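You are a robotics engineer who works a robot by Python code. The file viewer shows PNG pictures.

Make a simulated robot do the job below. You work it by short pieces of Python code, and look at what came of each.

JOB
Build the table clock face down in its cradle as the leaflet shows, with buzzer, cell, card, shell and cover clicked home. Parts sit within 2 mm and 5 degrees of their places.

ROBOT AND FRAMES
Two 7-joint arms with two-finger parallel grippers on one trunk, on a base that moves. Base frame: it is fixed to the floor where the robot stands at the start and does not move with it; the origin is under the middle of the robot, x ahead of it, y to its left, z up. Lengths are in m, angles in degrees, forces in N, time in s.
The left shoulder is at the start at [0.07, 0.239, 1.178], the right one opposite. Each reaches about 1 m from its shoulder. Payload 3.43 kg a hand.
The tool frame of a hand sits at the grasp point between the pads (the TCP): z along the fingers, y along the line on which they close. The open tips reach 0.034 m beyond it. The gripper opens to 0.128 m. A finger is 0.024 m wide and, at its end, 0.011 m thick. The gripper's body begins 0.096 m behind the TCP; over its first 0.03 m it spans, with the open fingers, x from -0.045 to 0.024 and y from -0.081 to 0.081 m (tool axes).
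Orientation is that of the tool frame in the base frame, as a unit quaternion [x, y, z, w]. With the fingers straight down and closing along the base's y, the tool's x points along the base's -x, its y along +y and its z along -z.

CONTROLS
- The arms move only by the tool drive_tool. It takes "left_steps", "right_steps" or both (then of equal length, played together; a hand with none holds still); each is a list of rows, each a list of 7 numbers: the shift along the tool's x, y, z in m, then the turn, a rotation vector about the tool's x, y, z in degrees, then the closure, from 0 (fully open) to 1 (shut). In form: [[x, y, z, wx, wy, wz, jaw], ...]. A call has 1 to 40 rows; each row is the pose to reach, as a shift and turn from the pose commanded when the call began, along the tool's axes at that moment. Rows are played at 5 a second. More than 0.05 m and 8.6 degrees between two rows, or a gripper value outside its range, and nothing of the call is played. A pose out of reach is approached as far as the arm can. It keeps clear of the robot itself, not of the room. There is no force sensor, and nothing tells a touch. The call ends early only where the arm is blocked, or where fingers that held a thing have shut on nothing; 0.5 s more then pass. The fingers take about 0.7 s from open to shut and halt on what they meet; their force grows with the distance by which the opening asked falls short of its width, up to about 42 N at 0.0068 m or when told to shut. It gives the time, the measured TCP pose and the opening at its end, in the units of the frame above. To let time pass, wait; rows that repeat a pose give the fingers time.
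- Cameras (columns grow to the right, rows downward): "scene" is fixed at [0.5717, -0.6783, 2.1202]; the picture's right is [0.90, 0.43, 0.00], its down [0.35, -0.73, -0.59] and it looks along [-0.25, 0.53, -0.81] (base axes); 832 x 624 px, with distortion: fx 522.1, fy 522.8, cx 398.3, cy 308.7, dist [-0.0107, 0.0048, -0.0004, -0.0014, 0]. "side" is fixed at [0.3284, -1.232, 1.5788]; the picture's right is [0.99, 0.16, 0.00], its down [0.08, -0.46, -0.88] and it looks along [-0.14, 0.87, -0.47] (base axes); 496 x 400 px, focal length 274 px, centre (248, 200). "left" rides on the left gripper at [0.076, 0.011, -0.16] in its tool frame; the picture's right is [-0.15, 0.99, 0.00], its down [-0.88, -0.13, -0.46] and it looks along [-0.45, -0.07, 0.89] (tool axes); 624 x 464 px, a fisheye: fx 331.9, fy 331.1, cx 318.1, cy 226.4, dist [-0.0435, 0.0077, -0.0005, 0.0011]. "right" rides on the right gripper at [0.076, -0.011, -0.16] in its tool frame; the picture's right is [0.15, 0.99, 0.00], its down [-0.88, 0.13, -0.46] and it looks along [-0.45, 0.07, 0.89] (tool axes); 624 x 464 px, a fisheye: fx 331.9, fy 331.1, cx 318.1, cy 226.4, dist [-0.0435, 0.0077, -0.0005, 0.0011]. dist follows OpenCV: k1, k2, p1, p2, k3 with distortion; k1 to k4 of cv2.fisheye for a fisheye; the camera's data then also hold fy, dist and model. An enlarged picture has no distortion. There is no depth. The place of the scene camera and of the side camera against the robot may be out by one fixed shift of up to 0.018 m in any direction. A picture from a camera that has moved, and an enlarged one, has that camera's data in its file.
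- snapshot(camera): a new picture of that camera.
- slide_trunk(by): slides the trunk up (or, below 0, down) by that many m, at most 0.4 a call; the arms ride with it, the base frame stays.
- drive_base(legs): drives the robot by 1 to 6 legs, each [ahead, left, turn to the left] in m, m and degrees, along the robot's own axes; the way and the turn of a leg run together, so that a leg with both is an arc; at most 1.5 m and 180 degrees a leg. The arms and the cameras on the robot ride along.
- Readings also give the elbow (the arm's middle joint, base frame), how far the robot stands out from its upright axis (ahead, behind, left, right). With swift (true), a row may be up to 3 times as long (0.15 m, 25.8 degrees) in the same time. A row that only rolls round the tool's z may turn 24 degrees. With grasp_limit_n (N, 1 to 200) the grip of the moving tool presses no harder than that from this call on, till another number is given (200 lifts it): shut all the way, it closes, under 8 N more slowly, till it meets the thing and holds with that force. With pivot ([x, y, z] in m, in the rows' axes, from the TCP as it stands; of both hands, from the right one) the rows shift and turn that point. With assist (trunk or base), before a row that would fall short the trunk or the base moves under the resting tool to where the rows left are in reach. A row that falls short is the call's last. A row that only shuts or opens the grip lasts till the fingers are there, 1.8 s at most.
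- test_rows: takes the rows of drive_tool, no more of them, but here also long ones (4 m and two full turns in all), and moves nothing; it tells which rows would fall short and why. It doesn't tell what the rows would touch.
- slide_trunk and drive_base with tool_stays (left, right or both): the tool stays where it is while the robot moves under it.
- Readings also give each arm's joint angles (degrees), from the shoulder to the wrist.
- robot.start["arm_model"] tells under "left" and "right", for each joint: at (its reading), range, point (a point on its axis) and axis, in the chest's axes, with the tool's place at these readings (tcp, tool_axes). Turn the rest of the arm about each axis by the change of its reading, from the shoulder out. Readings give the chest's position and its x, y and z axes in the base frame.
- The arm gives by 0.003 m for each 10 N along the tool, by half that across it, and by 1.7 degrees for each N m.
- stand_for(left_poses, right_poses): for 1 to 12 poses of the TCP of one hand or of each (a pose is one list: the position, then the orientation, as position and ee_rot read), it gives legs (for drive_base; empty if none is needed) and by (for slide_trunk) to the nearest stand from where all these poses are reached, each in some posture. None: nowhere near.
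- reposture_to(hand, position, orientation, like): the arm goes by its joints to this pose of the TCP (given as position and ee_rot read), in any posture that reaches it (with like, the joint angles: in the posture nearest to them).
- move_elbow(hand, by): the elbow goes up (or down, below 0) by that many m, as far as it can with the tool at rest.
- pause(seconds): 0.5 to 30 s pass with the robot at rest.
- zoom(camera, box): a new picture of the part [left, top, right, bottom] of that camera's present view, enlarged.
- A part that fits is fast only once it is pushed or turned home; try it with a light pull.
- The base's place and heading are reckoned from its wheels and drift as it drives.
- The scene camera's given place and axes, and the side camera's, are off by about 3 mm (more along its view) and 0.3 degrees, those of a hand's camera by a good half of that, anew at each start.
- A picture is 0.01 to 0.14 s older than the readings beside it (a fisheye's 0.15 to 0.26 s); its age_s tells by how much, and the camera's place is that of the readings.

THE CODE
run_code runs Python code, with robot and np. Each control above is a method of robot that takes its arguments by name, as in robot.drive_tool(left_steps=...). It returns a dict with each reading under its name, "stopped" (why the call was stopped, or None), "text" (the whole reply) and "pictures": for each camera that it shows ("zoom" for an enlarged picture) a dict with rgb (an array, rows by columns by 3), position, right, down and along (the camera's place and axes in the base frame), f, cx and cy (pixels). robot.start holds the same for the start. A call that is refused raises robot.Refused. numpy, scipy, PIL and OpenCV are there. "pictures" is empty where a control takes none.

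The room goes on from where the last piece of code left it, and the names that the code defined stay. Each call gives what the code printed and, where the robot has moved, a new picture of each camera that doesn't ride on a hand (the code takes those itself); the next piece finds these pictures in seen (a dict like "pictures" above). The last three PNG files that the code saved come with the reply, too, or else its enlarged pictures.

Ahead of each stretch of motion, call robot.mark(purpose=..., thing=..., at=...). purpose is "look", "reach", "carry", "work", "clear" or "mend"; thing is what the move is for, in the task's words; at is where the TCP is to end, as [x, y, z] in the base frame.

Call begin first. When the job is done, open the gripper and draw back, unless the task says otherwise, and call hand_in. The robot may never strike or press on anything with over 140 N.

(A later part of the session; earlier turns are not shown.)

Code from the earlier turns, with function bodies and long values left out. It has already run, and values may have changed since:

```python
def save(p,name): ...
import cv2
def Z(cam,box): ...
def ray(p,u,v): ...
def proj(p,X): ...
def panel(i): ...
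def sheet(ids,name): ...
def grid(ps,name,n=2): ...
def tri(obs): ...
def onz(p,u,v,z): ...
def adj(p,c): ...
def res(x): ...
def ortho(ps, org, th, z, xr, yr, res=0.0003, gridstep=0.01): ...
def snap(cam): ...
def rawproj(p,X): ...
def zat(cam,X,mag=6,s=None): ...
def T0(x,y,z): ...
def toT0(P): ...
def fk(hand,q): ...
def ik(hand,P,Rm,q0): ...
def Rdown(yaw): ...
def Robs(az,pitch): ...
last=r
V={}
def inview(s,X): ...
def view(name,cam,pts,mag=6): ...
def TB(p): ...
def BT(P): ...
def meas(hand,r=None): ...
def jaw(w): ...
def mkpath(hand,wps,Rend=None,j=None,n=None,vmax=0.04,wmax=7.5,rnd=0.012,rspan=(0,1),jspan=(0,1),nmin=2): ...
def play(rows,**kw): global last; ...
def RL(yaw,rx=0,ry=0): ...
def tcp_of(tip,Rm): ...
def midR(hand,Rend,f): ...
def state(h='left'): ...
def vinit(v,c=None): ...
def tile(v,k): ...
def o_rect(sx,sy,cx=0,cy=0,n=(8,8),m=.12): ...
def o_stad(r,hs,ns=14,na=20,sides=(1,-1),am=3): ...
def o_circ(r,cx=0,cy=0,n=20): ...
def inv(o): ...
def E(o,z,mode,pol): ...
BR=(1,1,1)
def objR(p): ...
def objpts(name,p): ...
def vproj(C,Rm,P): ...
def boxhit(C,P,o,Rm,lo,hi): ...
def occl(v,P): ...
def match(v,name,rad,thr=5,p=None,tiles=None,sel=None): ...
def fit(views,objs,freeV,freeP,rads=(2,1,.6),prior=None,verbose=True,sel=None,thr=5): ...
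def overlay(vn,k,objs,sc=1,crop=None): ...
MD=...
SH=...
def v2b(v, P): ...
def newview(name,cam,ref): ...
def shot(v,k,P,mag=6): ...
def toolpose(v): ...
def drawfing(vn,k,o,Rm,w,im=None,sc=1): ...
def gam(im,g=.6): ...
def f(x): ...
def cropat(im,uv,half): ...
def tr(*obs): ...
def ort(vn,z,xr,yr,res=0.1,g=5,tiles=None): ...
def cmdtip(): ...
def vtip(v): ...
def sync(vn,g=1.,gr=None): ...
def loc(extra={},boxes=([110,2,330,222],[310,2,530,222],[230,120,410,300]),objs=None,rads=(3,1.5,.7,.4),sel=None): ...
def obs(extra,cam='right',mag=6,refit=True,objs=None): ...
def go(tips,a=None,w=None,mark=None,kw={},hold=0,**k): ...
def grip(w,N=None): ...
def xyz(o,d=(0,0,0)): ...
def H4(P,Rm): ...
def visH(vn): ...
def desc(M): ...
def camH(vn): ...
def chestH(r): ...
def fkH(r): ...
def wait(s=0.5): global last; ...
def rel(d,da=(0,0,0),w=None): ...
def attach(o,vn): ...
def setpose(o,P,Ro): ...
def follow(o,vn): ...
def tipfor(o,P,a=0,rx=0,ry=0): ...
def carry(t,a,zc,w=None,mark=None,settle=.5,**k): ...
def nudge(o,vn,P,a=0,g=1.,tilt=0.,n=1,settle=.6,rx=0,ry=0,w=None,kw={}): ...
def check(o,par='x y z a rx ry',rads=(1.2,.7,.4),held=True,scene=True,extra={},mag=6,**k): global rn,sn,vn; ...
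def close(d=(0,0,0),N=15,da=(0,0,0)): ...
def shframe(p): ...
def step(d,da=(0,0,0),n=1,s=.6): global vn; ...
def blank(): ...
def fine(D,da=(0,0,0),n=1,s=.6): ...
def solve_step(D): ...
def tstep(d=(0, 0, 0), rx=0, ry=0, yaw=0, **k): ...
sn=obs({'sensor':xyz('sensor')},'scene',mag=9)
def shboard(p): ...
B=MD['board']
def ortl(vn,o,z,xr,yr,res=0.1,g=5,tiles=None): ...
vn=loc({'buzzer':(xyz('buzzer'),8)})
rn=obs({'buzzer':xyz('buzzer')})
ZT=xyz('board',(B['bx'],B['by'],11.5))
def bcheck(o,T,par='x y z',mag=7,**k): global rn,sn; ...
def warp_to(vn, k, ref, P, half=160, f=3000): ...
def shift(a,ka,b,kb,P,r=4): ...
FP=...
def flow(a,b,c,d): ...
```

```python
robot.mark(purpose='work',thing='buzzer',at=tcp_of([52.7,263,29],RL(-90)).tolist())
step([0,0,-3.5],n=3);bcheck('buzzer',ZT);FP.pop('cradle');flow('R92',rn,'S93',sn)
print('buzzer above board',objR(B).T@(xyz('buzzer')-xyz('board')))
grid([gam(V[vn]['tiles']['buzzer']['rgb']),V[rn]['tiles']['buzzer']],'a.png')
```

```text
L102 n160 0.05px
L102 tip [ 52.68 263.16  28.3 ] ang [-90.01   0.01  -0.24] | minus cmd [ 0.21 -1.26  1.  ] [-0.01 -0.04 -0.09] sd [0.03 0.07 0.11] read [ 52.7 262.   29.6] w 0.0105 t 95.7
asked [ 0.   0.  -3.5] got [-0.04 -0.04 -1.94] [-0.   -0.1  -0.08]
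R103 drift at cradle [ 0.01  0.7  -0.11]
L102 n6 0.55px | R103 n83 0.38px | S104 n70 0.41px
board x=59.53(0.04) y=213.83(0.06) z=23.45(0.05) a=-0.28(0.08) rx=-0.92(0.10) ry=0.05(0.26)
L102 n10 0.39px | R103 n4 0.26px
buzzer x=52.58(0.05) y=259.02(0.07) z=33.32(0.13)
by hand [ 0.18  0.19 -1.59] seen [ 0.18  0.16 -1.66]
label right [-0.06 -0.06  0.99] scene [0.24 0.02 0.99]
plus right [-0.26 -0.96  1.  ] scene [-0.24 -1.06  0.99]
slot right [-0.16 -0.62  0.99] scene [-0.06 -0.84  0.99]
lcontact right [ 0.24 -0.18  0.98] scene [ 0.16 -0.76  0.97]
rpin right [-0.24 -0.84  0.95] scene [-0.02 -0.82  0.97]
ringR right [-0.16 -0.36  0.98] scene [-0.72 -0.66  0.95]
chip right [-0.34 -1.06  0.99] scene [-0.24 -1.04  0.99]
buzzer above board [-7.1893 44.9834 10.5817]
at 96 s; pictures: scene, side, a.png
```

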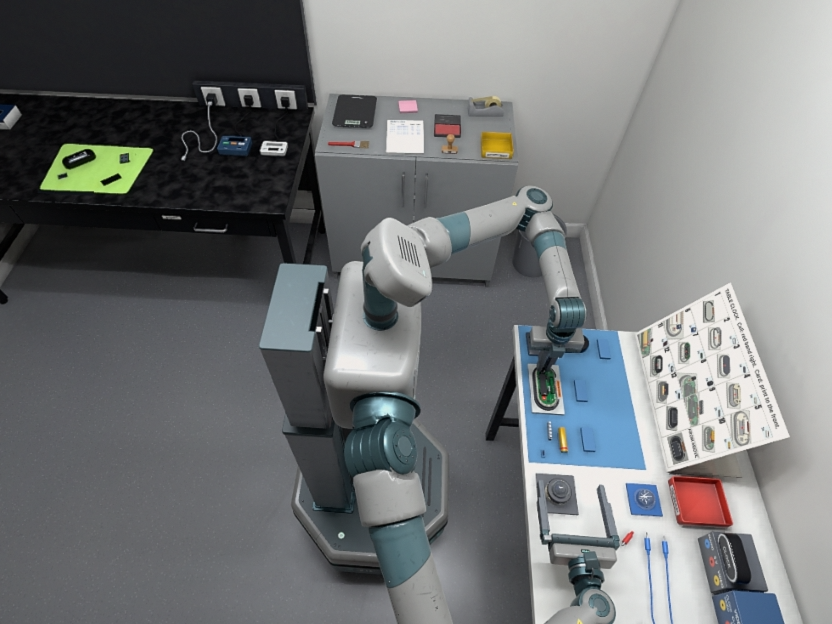

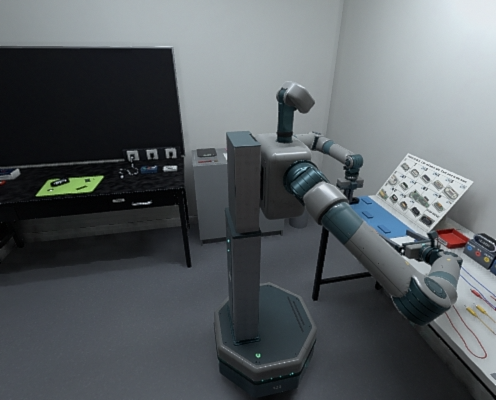

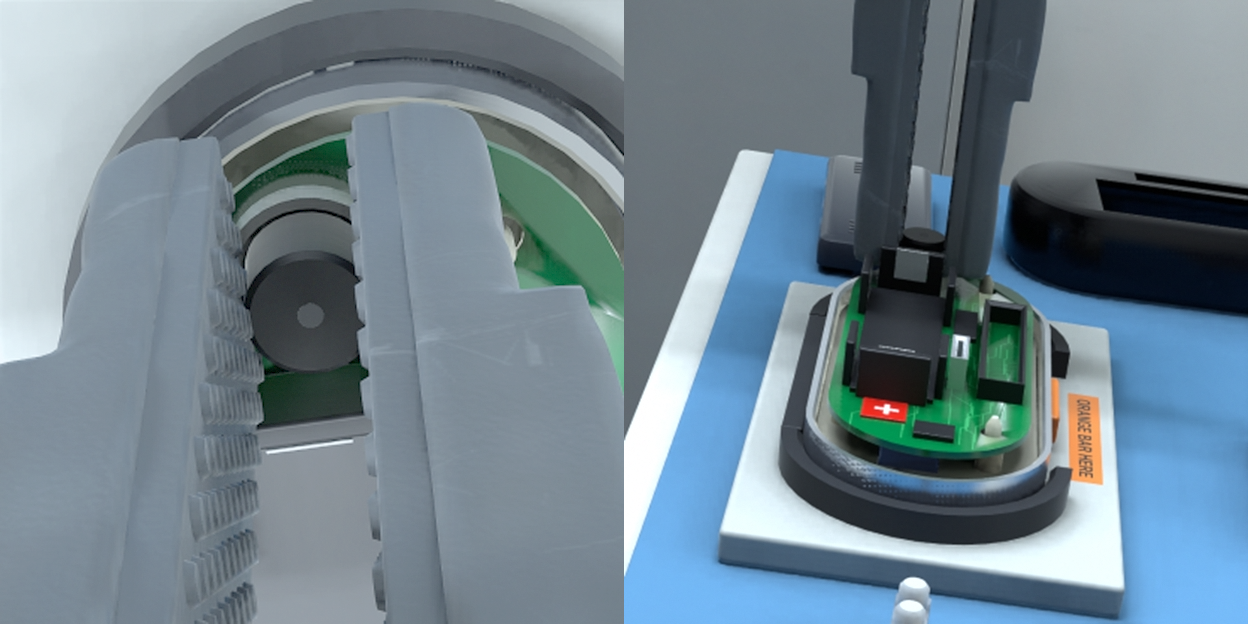

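```python
v_a=vn
step([0,0,-2.0],n=2);shot(V[vn],'buzzer',xyz('buzzer'),7);v_b=vn
step([0,0,7.2],n=3);bcheck('buzzer',ZT);flow('R92',rn,'S93',sn)
print('buzzer above board',objR(B).T@(xyz('buzzer')-xyz('board')))
Pb=vtip(v_a)[0]+[0,-3,0]
grid([gam(warp_to(a,'buzzer',v_a,Pb,200,2800)) for a in('L99',v_a,v_b,vn)],'a.png',4)
grid([V[rn]['tiles']['buzzer']],'b.png',1)
```

```text
L105 n160 0.05px
L105 tip [ 52.73 263.19  28.01] ang [-90.01  -0.02  -0.26] | minus cmd [ 0.27 -1.23  2.71] [-0.01 -0.08 -0.11] sd [0.03 0.07 0.11] read [ 52.7 262.   29.3] w 0.0105 t 96.8
asked [ 0.  0. -2.] got [ 0.05  0.03 -0.29] [-0.   -0.03 -0.03]
L106 n160 0.05px
L106 tip [ 52.59 263.91  32.3 ] ang [-90.     0.09  -0.15] | minus cmd [ 0.13 -0.51 -0.2 ] [ 0.    0.03 -0.  ] sd [0.04 0.07 0.1 ] read [ 51.7 263.6  32.7] w 0.0105 t 98.5
asked [0.  0.  7.2] got [-0.14  0.72  4.29] [0.01 0.11 0.11]
R107 drift at cradle [-0.03 -0.65  0.04]
L106 n10 0.55px | R107 n47 0.44px | S108 n2 1.78px
board x=59.32(0.05) y=214.14(0.07) z=24.23(0.09) a=-0.13(0.07) rx=-2.02(0.12) ry=2.58(0.44)
L106 n11 0.45px | R107 n4 0.23px
buzzer x=52.45(0.05) y=259.85(0.07) z=37.50(0.12)
by hand [0.1  0.93 2.4 ] seen [0.05 1.   2.52]
label right [-0.06  0.16  1.  ] scene [0.24 0.02 0.99]
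plus right [ 1.96 -3.54  0.47] scene [ 0.76 -3.38  0.99]
slot right [ 0.38 -3.54  0.72] scene [ 0.94 -3.18  0.99]
lcontact right [ 3.54 -3.54  0.48] scene [ 1.06 -3.28  0.97]
rpin right [ 0.16 -3.54  0.68] scene [ 0.96 -3.04  0.97]
ringR right [-0.22 -2.24  0.77] scene [ 0.54 -3.54  0.69]
chip right [3.54 1.98 0.58] scene [ 0.84 -3.36  0.99]
buzzer above board [-7.6076 45.199  14.5528]
at 98 s; pictures: scene, side, a.png, b.png
```

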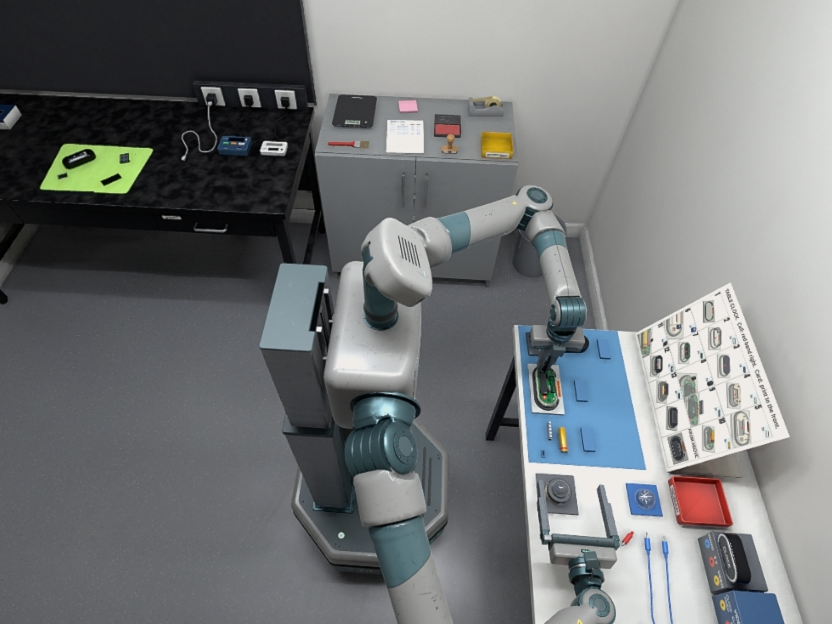

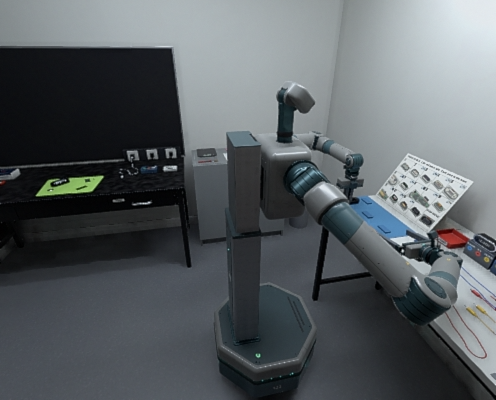

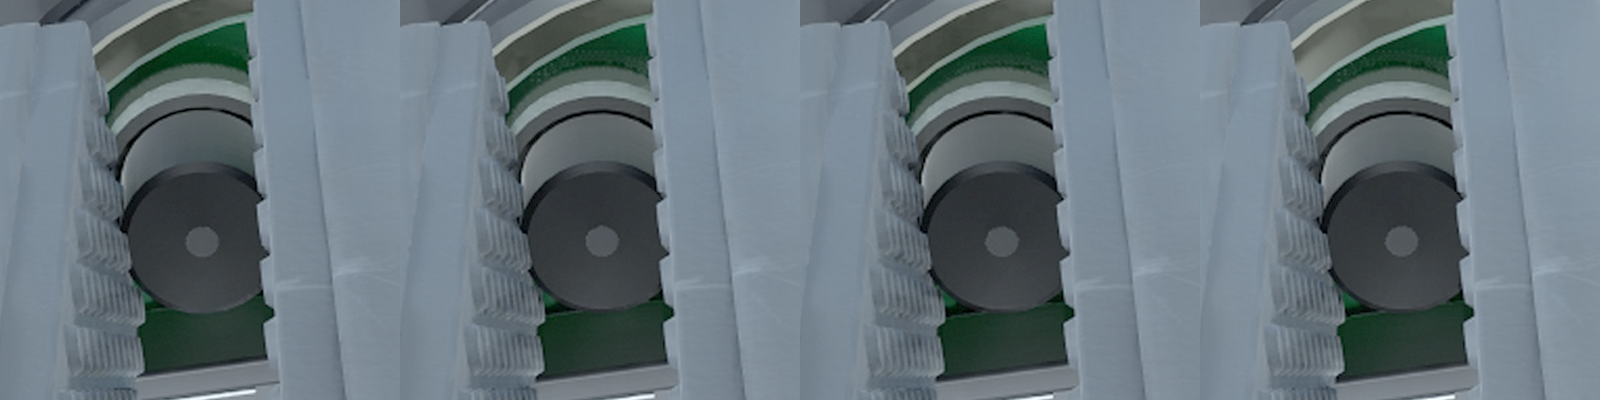

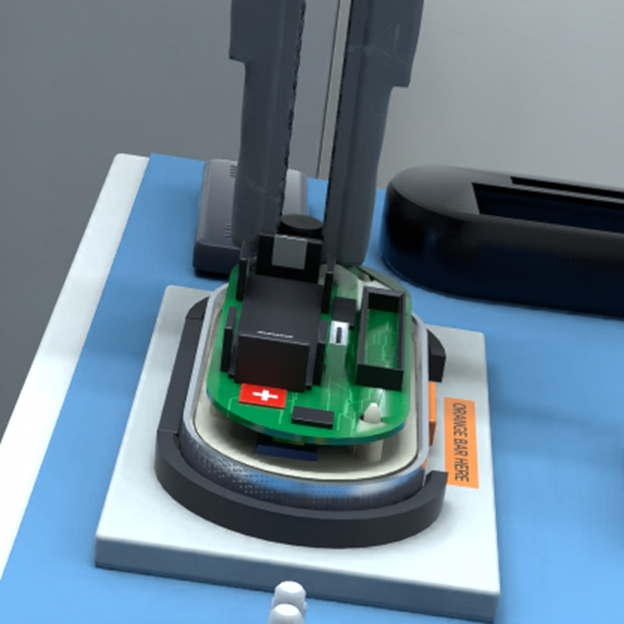

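```python
step([.3,-1.3,-3.5],n=3);B.update(x=59.6,y=212.9,z=23.4,rx=0,ry=0);bcheck('buzzer',ZT);flow('R92',rn,'S93',sn)
print('buzzer above board',objR(B).T@(xyz('buzzer')-xyz('board')))
grid([warp_to(a,'buzzer','R92',(58,215,24),300,3500) for a in('R92','R107',rn)],'a.png',3)
```

```text
L109 n164 0.06px
L109 tip [ 52.61 262.67  28.74] ang [-90.     0.15  -0.15] | minus cmd [-0.16 -0.45 -0.26] [-0.    0.09 -0.  ] sd [0.03 0.07 0.11] read [ 52.  262.   30.4] w 0.0105 t 99.9
asked [ 0.3 -1.3 -3.5] got [ 0.02 -1.24 -3.56] [-0.01  0.06 -0.  ]
R110 drift at cradle [-0.1   0.53 -0.1 ]
L109 n12 0.36px | R110 n79 0.26px | S111 n71 0.35px
board x=59.57(0.03) y=213.16(0.07) z=23.62(0.07) a=-0.05(0.06) rx=-0.93(0.13) ry=0.16(0.27)
L109 n13 0.44px | R110 n4 0.26px
buzzer x=52.49(0.05) y=258.53(0.07) z=33.84(0.12)
by hand [ 0.11 -0.31 -1.16] seen [ 0.1  -0.32 -1.14]
label right [-0.18  0.    1.  ] scene [0.06 0.14 0.99]
plus right [-0.18 -0.76  1.  ] scene [-0.02 -0.46  0.99]
slot right [-0.14 -0.56  0.99] scene [ 0.06 -0.62  0.99]
lcontact right [ 0.12 -0.34  0.97] scene [ 0.2  -0.36  0.96]
rpin right [-0.14 -0.66  0.94] scene [ 0.14 -0.6   0.96]
ringR right [-0.42 -0.44  0.98] scene [ 0.46 -0.42  0.96]
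chip right [-0.22 -0.84  0.99] scene [ 0.04 -0.44  0.99]
buzzer above board [-7.1485 45.1931 10.9382]
at 100 s; pictures: scene, side, a.png
```

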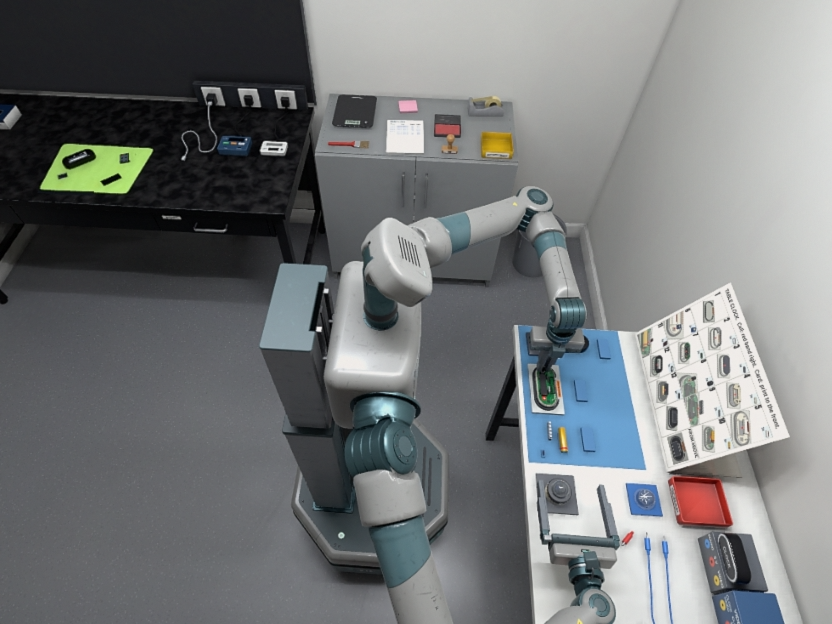

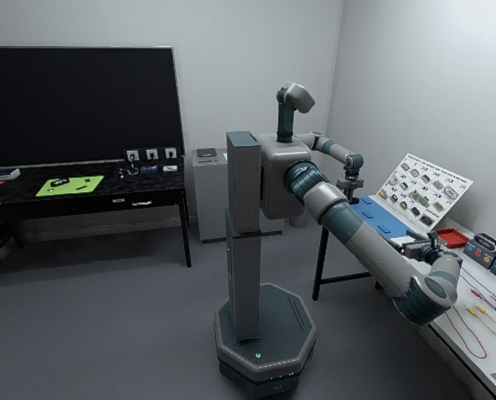

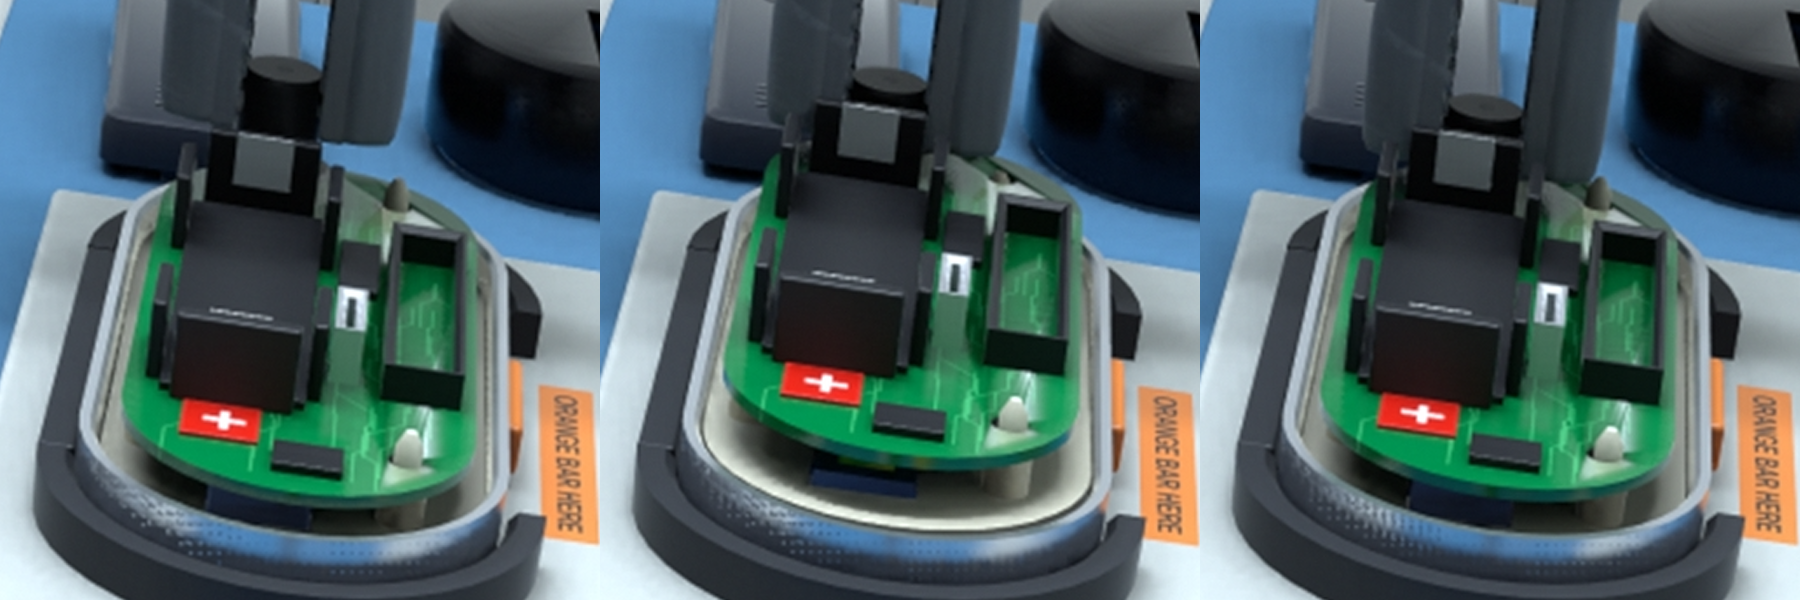

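```python
MD['buttons']=dict(x=57.5,y=84,z=12.5,a=-1.8,sx=7,sy=45,bz=4,br=2,bp=9.8)
SH['buttons']=lambda p:[E(o_rect(p['sx'],p['sy'],n=(5,16),m=.1),-p['z0'] if 'z0' in p else -p['z'],'f',(0,-1,-1))]+[E(o_rect(p['sx'],p['sy'],n=(5,16),m=.1),0,'f',BR)]
shot(V[rn],'bt',[58,70,10],8);shot(V[rn],'card',[36,18,8],12);shot(V[rn],'cell',[91,50,10],7)
grid([gam(V[rn]['tiles'][k]['rgb'],.8) for k in('bt','card','cell')],'a.png',3)
grid([ort(a,12,(25,105),(5,115),.125,10) for a in('L71','R1','S0','L40')],'b.png',2)
```

```text
at 100 s; pictures: a.png, b.png
```

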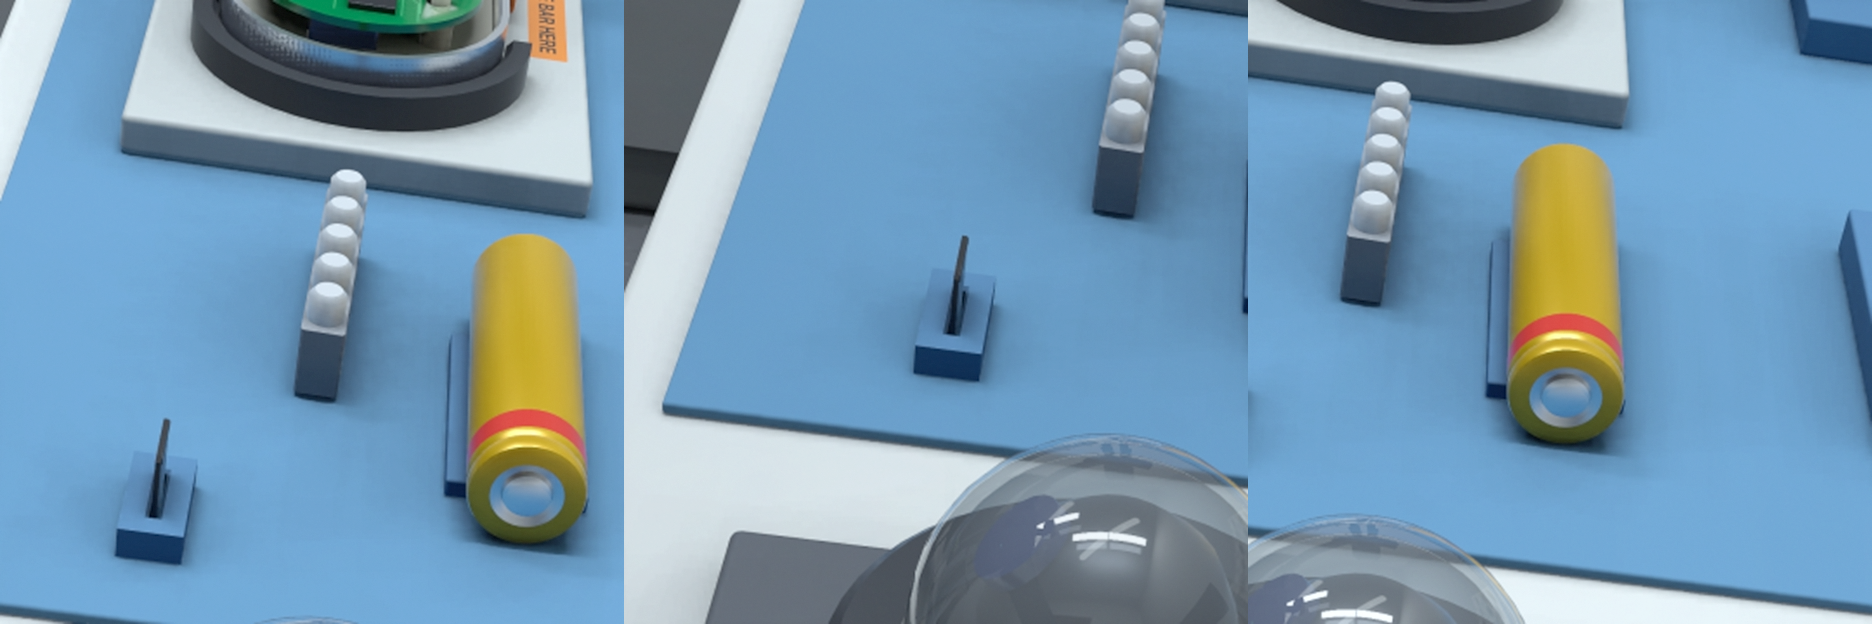

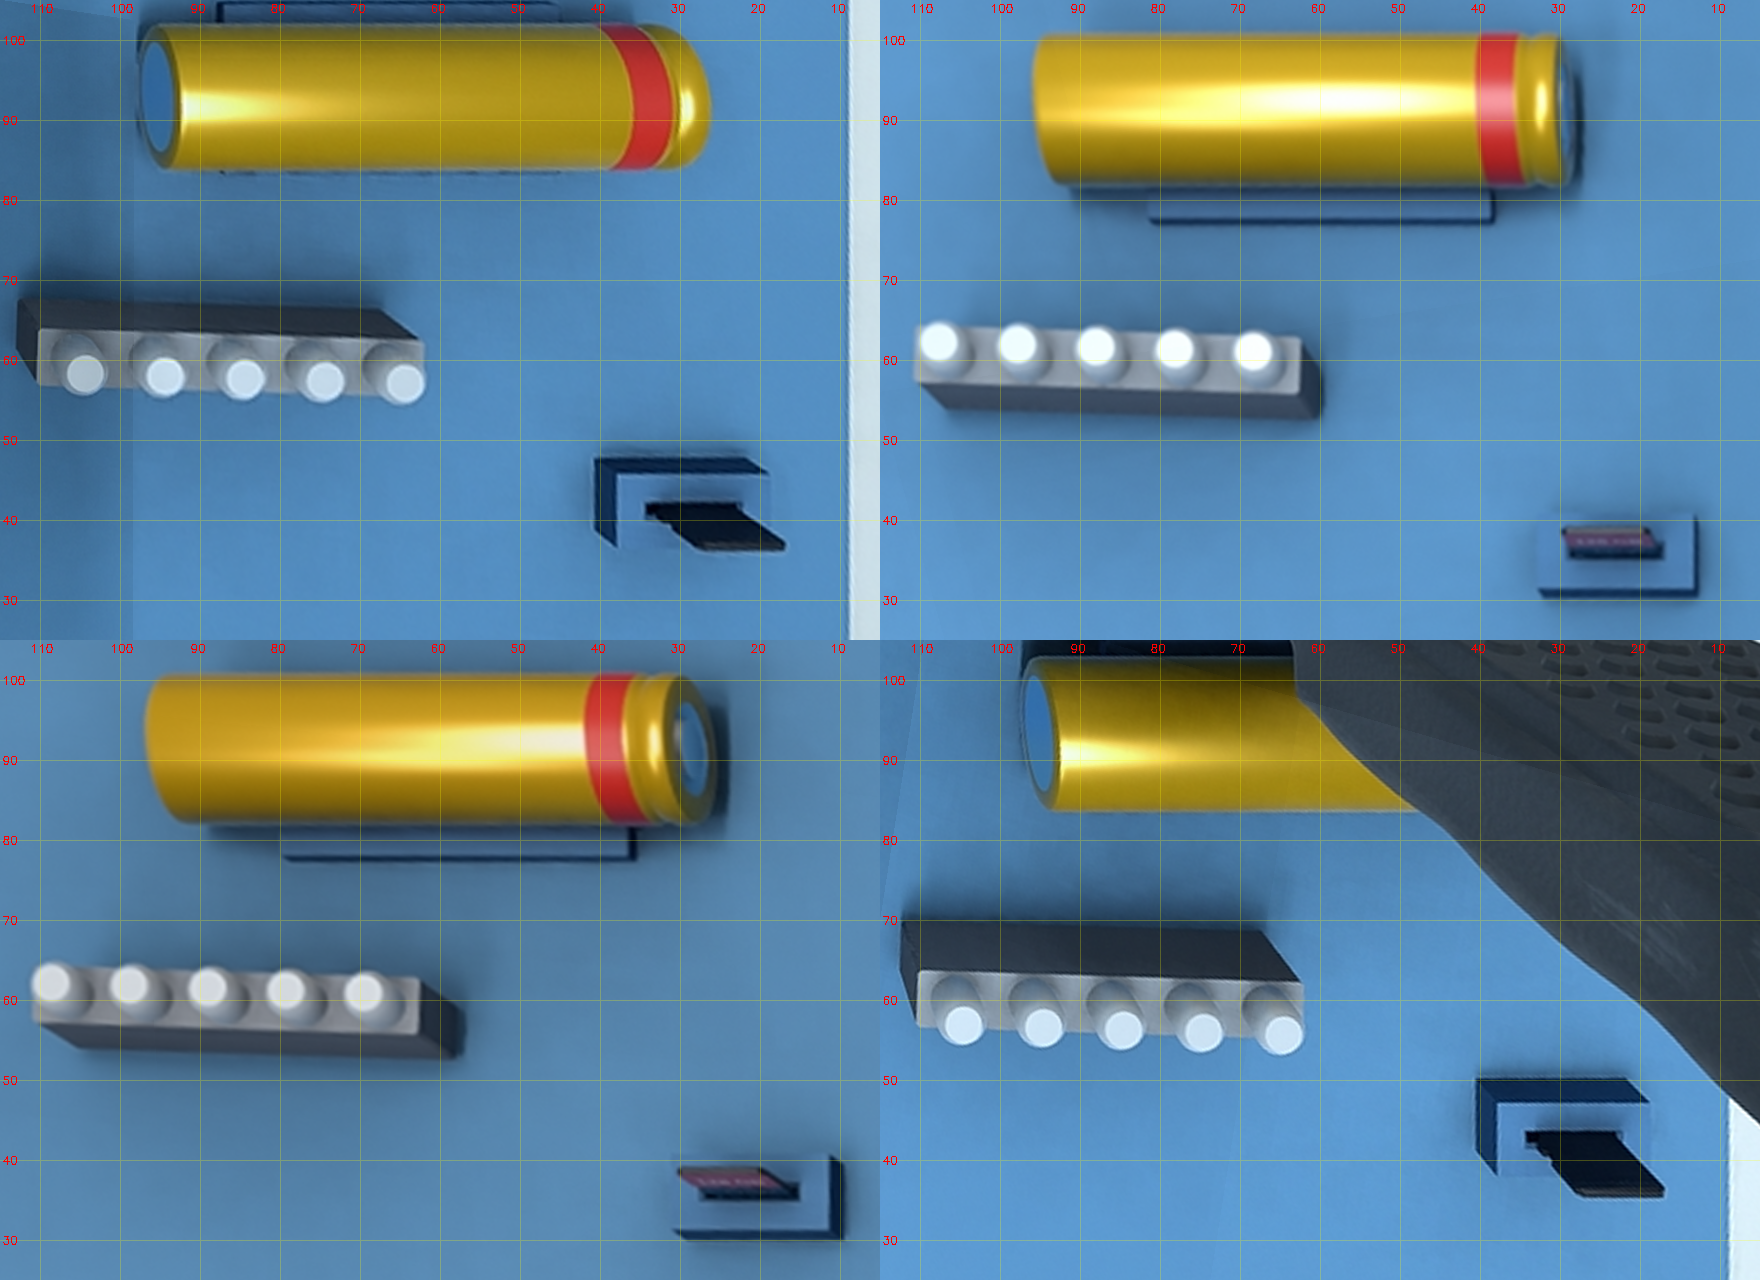

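```python
MD['buttons']=dict(x=59.8,y=86.4,z=12.5,a=-1.7,sx=7,sy=48,bz=5,br=2.2,bp=10,h=12.5)
SH['buttons']=lambda p:[E(o_rect(p['sx'],p['sy'],n=(5,16),m=.1),0,'f',BR)]+[E(o_circ(p['br'],0,i*p['bp'],12),p['bz'],'a',BR) for i in range(-2,3)]
fit(['S0','R1','L71','L73','L40','L43','L3',rn,'R2'],['buttons'],[],{'buttons':'x y z a sx sy bz br bp'},rads=(1,.5,.3))
robot.mark(purpose='clear',thing='buzzer',at=TB([53,263,95]).tolist())
grip(17)
g=xyz('buttons',(0,0,-2.5));print(g)
```

```text
S0 n81 0.11px | R1 n81 0.10px | L71 n81 0.13px | L73 n81 0.16px | L40 n81 0.23px | L43 n81 0.16px | L3 n80 0.12px | R110 n65 0.45px | R2 n65 0.33px
buttons x=59.87(0.02) y=86.47(0.02) z=12.54(0.10) a=-1.73(0.07) sx=7.08(0.11) sy=48.14(0.11) bz=5.27(0.10) br=2.25(0.01) bp=9.71(0.01)
width 0.017
[59.8662 86.4659 10.0438]
at 100 s; pictures: scene, side
```

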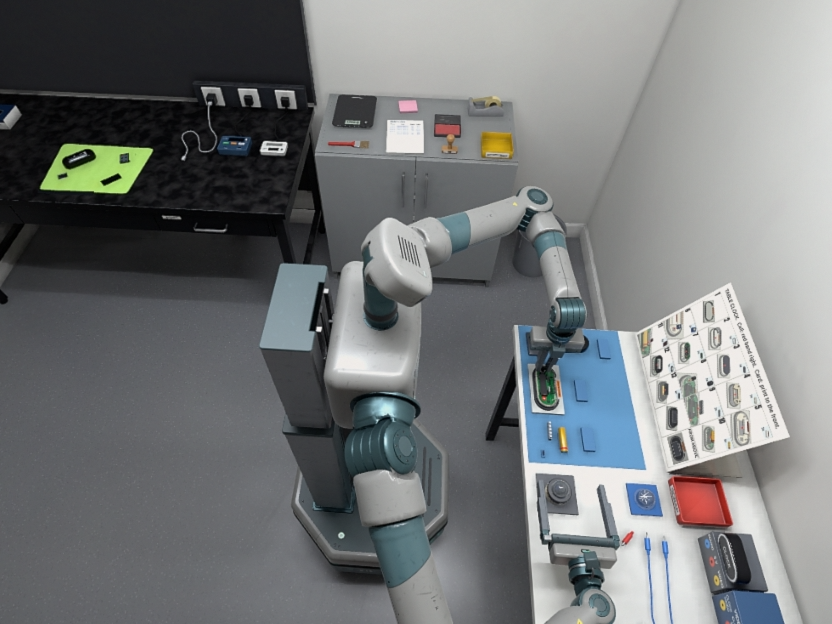

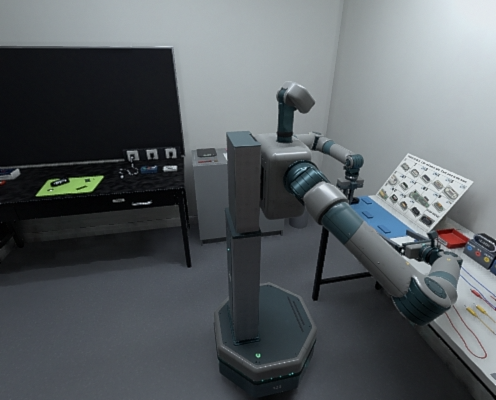

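```python
g=xyz('buttons',(0,0,-3.3))
carry(g+[-.2,.4,0],[-90+MD['buttons']['a'],0,0],64,w=14,mark=('reach','button bar'),rnd=.008,jspan=(.3,.7))
B.update(x=59.6,y=213.1,z=23.45,rx=0,ry=0)
check('board',held=False,rads=(1.5,1,.5,.4),mag=7);flow('R92',rn,'S93',sn)
setpose('buzzer',xyz('board',(B['bx'],B['by'],11.3)),np.eye(3));fit([rn,sn],['buzzer','ring'],[],{'buzzer':'x y z','ring':'x y z a'},rads=(1,.5))
print('buzzer on board',objR(B).T@(xyz('buzzer')-xyz('board')))
grid([V[vn]['tiles']['w2'],overlay(sn,'board',['board','buzzer'])],'a.png')
```

```text
L112 n208 0.10px
L112 tip [58.3  86.25  8.72] ang [-91.83   0.08  -0.07] | minus cmd [-1.37 -0.62 -0.53] [-0.1   0.08 -0.07] sd [0.06 0.04 0.11] read [58.1 86.   9.6] w 0.0135 t 103.6
R113 drift at cradle [-0.02  0.04  0.07]
L112 n71 0.28px | R113 n24 0.23px | S114 n51 0.51px
board x=59.66(0.05) y=213.22(0.08) z=23.19(0.22) a=-0.04(0.09) rx=0.56(0.22) ry=-0.85(0.42)
label right [-0.18 -0.14  0.99] scene [3.54 3.18 0.23]
plus right [ 0.94 -0.08  0.57] scene [ 1.18  2.4  -0.02]
slot right [-0.24 -0.24  0.98] scene [-0.06 -0.34  0.99]
lcontact right [ 0.32 -0.06  0.55] scene [ 0.14 -0.42  0.81]
rpin right [ 2.08 -2.68  0.55] scene [-0.42  3.36  0.18]
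ringR right [ 0.34 -0.46  0.97] scene [-2.16  0.26  0.74]
chip right [-0.44 -0.32  0.95] scene [ 3.54 -2.16  0.06]
R113 n7 0.17px | S114 n60 0.12px
buzzer x=52.57(0.18) y=259.32(0.27) z=34.80(0.29)
ring x=59.87(0.21) y=212.71(0.23) z=20.00(0.21) a=0.18(0.41)
buzzer on board [-6.9576 46.2113 11.2641]
at 104 s; pictures: scene, side, a.png
```

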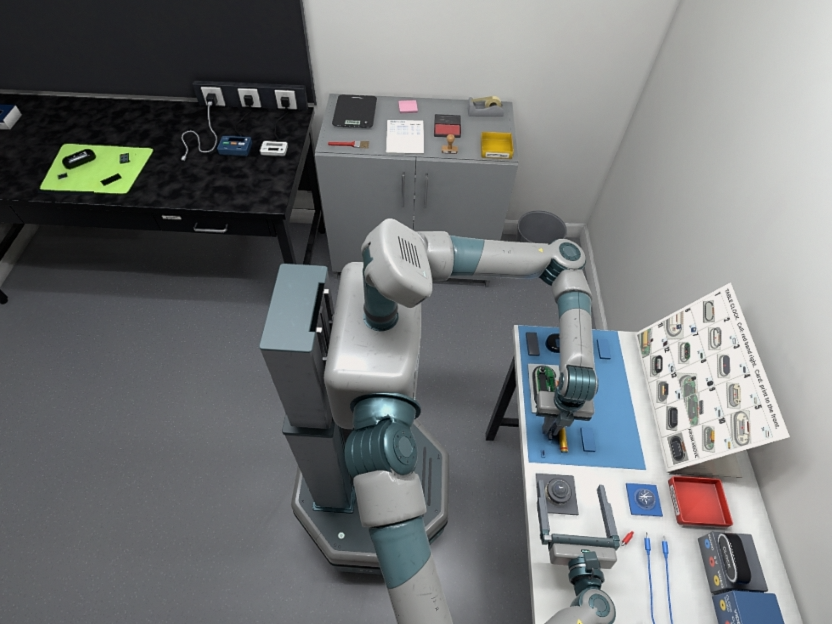

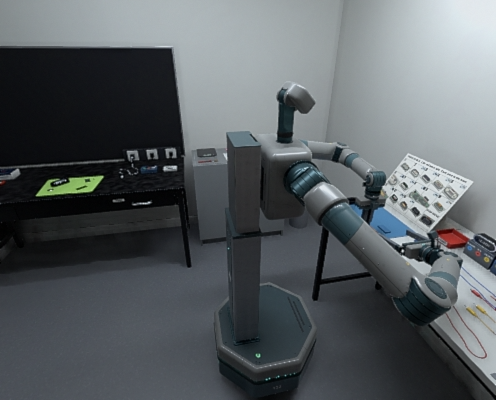

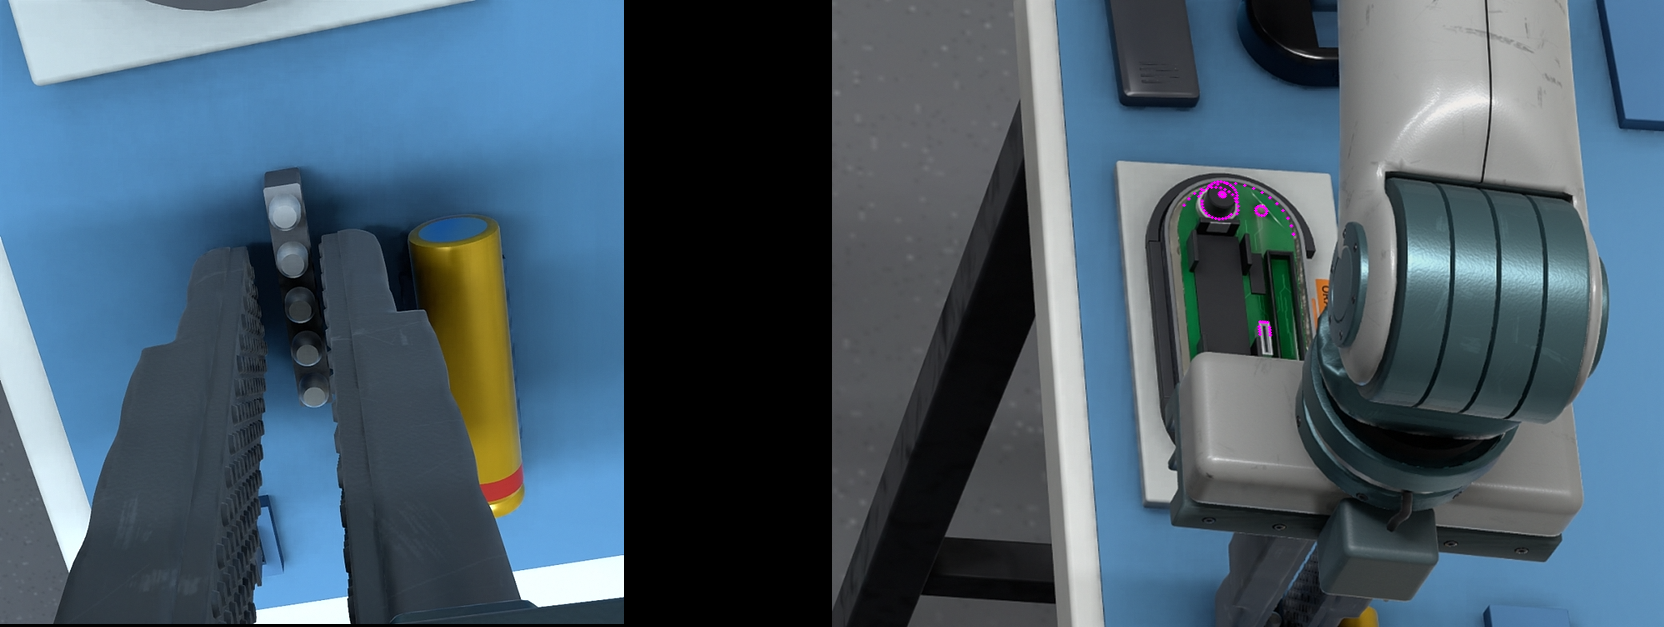

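```python
B.update(z=23.45,rx=0,ry=0)
close([1.5,.3,.7],12)
vn=loc({'buttons':(xyz('buttons'),5)});rn=obs({'buttons':xyz('buttons')},mag=7)
fit([vn,rn],['buttons'],[],{'buttons':'x y z a'},rads=(1.2,.5));attach('buttons',vn)
if 0.005<last['left_gripper_width']<0.0085:
    KT=xyz('board',(B['kx'],0,12.54));t,a=tipfor('buttons',KT+[0,0,4.6+2.2],B['a']);print(t,a)
    carry(t,a,62,mark=('carry','button bar',t-[0,0,6.8]),rnd=.008)
    check('buttons',par='x y z a',extra={'buttons':(KT,5)},mag=7)
    fit([vn,rn,sn],['board'],[],{'board':'x y z a rx ry'},rads=(.8,.4));flow('R92',rn,'S93',sn)
    KT=xyz('board',(B['kx'],0,0))+[0,0,12.54];print(xyz('buttons',(0,0,-12.54))-KT+[0,0,12.54])
    grid([overlay(vn,'buttons',['buttons','board']),V[rn]['tiles']['buttons']],'a.png')
```

```text
width 0.0063
L115 n192 0.10px
L115 tip [59.63 86.55 10.09] ang [-91.82   0.13   0.01] | minus cmd [-1.54 -0.62  0.15] [-0.09  0.13  0.01] sd [0.06 0.04 0.12] read [57.7 87.  11. ] w 0.0063 t 104.5
R116 drift at cradle [ 0.16 -0.48  0.11]
L115 n17 0.39px | R116 n14 0.18px
buttons x=59.31(0.06) y=86.55(0.05) z=12.37(0.06) a=-1.57(0.19)
in hand [-0.32  0.    2.28] [-0.13 -0.01  0.25]
[ 75.5335 213.2075  40.5102] [-90.2955   0.1335   0.0134]
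L117 n179 0.09px
L117 tip [ 74.64 212.09  39.14] ang [-90.25   0.26  -0.08] | minus cmd [-0.9  -1.12 -1.37] [ 0.05  0.13 -0.09] sd [0.03 0.06 0.08] read [ 74.5 212.   40.2] w 0.0063 t 107.3
R118 drift at cradle [-0.05  0.37 -0.09]
L117 n23 0.24px | R118 n14 0.12px | S119 n14 0.24px
buttons x=74.48(0.05) y=212.09(0.04) z=41.48(0.07) a=-0.45(0.20)
in hand [-0.15  0.01  2.34] [-0.13 -0.01 -0.2 ]
L117 n35 1.01px | R118 n65 0.37px | S119 n83 0.25px
board x=59.52(0.04) y=213.07(0.05) z=23.47(0.08) a=-0.07(0.06) rx=-0.14(0.13) ry=0.99(0.31)
label right [-0.14 -0.04  0.93] scene [0.18 0.14 0.96]
plus right [-0.16 -0.16  1.  ] scene [-0.12 -0.16  0.99]
slot right [-0.24 -0.16  0.85] scene [0.14 1.32 0.89]
lcontact right [ 0.24 -0.12  0.71] scene [ 0.16 -0.36  0.75]
rpin right [-0.08 -0.18  0.95] scene [ 0.18 -0.58  0.94]
ringR right [ 0.04 -0.36  0.98] scene [ 0.84 -0.44  0.96]
chip right [-0.16 -0.16  0.98] scene [-0.12 -0.22  0.99]
[-0.5649 -0.9297  5.7394]
at 107 s; pictures: scene, side, a.png
```

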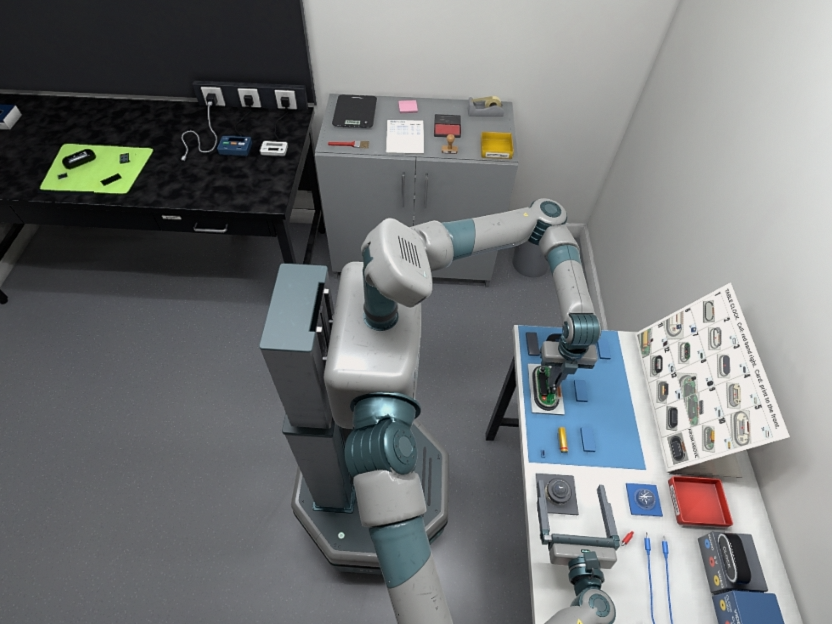

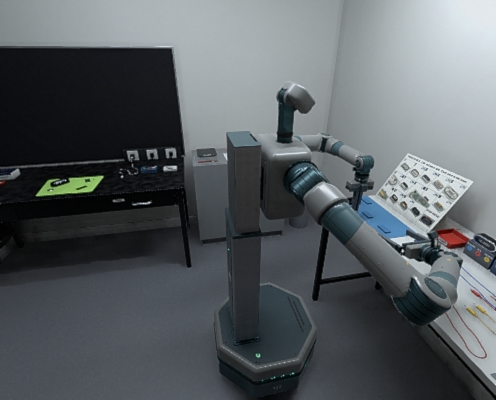

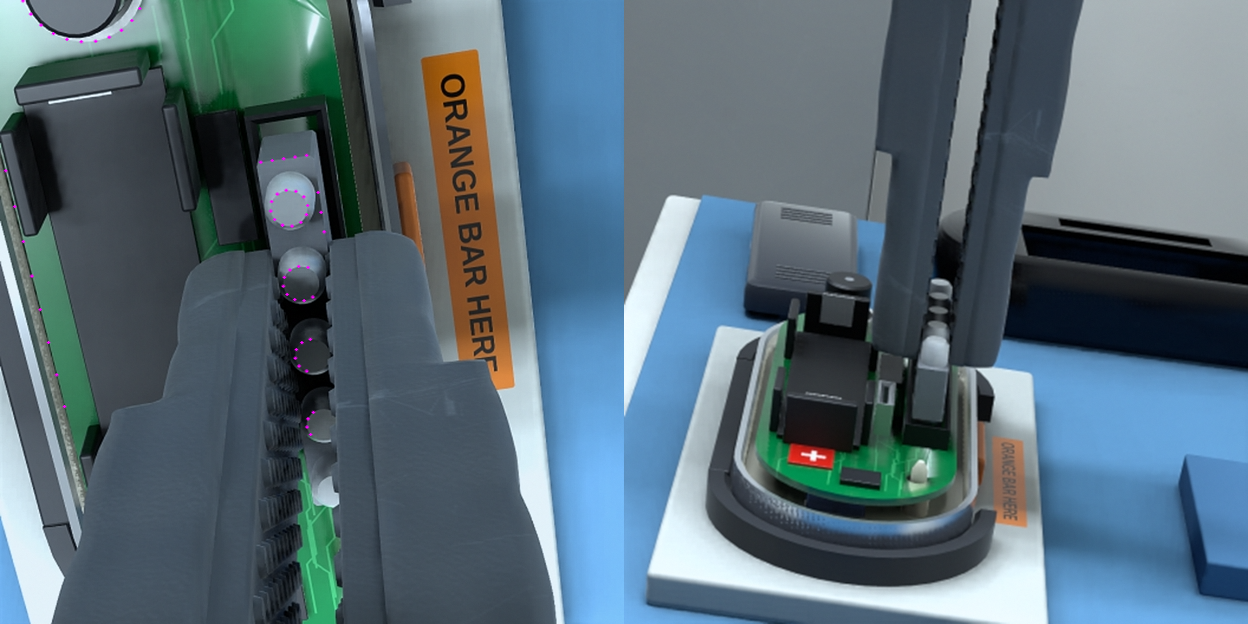

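```python
B.update(z=23.45,rx=0,ry=0);KT=xyz('board',(B['kx'],0,12.54))
step([.5,.9,-.5],(.25,0,0));follow('buttons',vn);off=xyz('buttons',(0,0,-12.54))-KT+[0,0,12.54];print(off,MD['buttons']['a'])
if abs(off[0])<.6 and abs(off[1])<.6:
    step([-off[0]*.6,-off[1]*.6+.1,-(off[2]-.2)],n=3);bcheck('buttons',KT,par='x y z a')
    grid([V[vn]['tiles']['buttons'],V[rn]['tiles']['buttons']],'a.png')
else: blank()
```

```text
L120 n178 0.07px
L120 tip [ 75.01 213.06  39.39] ang [-90.25   0.27  -0.12] | minus cmd [-1.02 -1.05 -0.62] [-0.21  0.13 -0.13] sd [0.05 0.08 0.1 ] read [ 73.9 213.2  40.8] w 0.0063 t 108.5
asked [ 0.5  0.9 -0.5] got [0.37 0.97 0.24] [-0.    0.01 -0.03]
[-0.1875  0.0412  5.7396] -0.45281505118821064
L121 n174 0.08px
L121 tip [ 75.69 213.25  34.46] ang [-90.26   0.27  -0.1 ] | minus cmd [-0.46 -0.93 -0.01] [-0.22  0.13 -0.11] sd [0.05 0.07 0.09] read [ 75.8 213.   36. ] w 0.0063 t 110.1
asked [ 0.1125  0.0753 -5.5396] got [ 0.68  0.2  -4.93] [-0.01  0.    0.01]
R122 drift at cradle [-0.08  0.16 -0.03]
L121 n34 0.47px | R122 n68 0.34px | S123 n79 0.23px
board x=60.31(0.03) y=213.09(0.06) z=22.96(0.08) a=-0.33(0.05) rx=-0.44(0.12) ry=0.72(0.28)
L121 n32 1.59px | R122 n15 0.23px | S123 n15 0.66px
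buttons x=75.32(0.04) y=213.08(0.04) z=37.00(0.06) a=0.19(0.16)
by hand [0.47 0.21 0.81] seen [0.25 0.03 1.01]
at 110 s; pictures: scene, side, a.png
```

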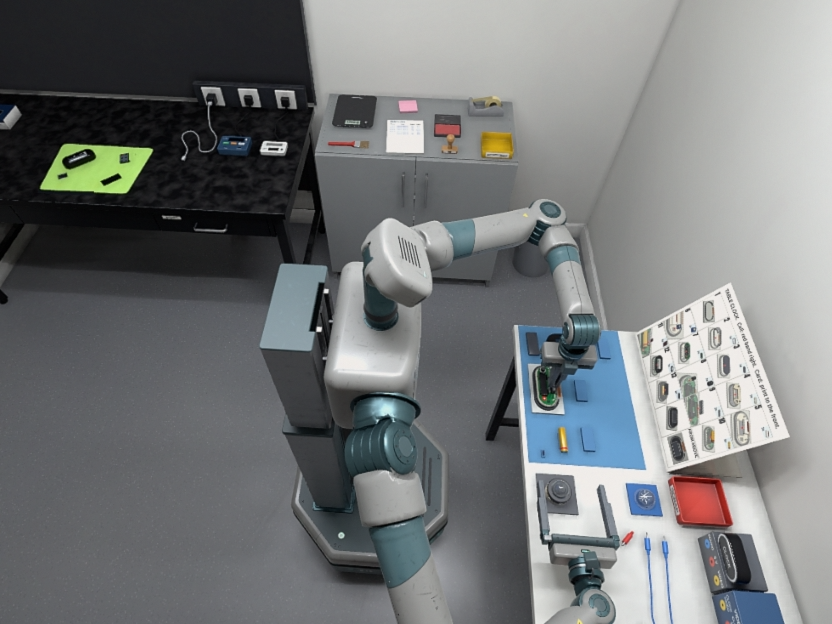

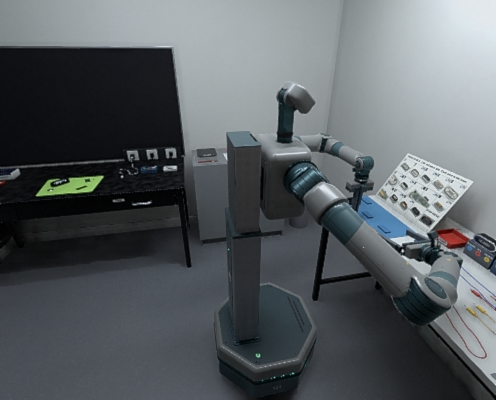

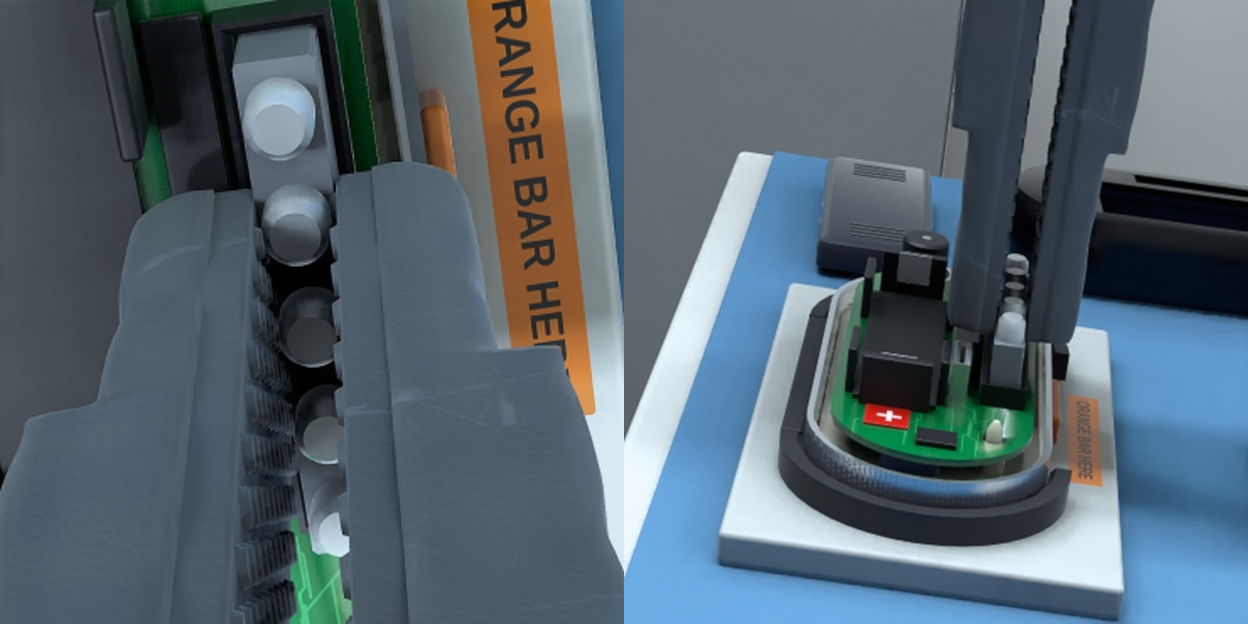

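```python
B['kx']=15.0
robot.mark(purpose='clear',thing='button bar',at=TB([75,213,100]).tolist())
play(dict(left=[rel([-.3,0,-1.0]),rel([-.3,0,-1.0],w=13)]));print(last['left_gripper_width'])
g=np.array([92.2,62.0,12.4])
carry(g+[.5,.6,.3],[0,0,0],68,w=77,mark=('reach','cell'),rnd=.008,jspan=(.2,.65),rspan=(.12,.8),wmax=8.4)
B.update(z=23.45,rx=0,ry=0)
check('board',held=False,rads=(1,.5,.4),mag=7,extra={'cell':(g,4)})
setpose('buttons',xyz('board',(15,0,12.54)),np.eye(3));fit([vn,rn,sn],['buttons'],[],{'buttons':'x y z a rx ry'},rads=(1,.5))
print('bar on board',objR(B).T@(xyz('buttons')-xyz('board')))
grid([V[vn]['tiles']['cell'],overlay(sn,'board',['buttons'])],'a.png')
```

```text
0.0129
L124 n220 0.08px
L124 tip [92.86 61.94 11.33] ang [ 0.12 -0.04 -0.32] | minus cmd [ 0.16 -0.66 -1.37] [ 0.12 -0.04 -0.32] sd [0.05 0.06 0.13] read [91.7 60.9 12.2] w 0.0771 t 115.6
R125 drift at cradle [ 0.01  0.15 -0.08]
L124 n93 0.21px | R125 n84 0.27px | S126 n71 0.35px
board x=60.31(0.03) y=213.04(0.07) z=23.50(0.07) a=-0.32(0.05) rx=-0.07(0.07) ry=0.58(0.24)
L124 n80 0.19px | R125 n61 0.17px | S126 n81 0.28px
buttons x=75.92(0.07) y=213.36(0.07) z=35.75(0.05) a=-0.42(0.15) rx=0.00(0.12) ry=0.41(0.77)
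bar on board [15.4867  0.3924 12.4131]
at 116 s; pictures: scene, side, a.png
```

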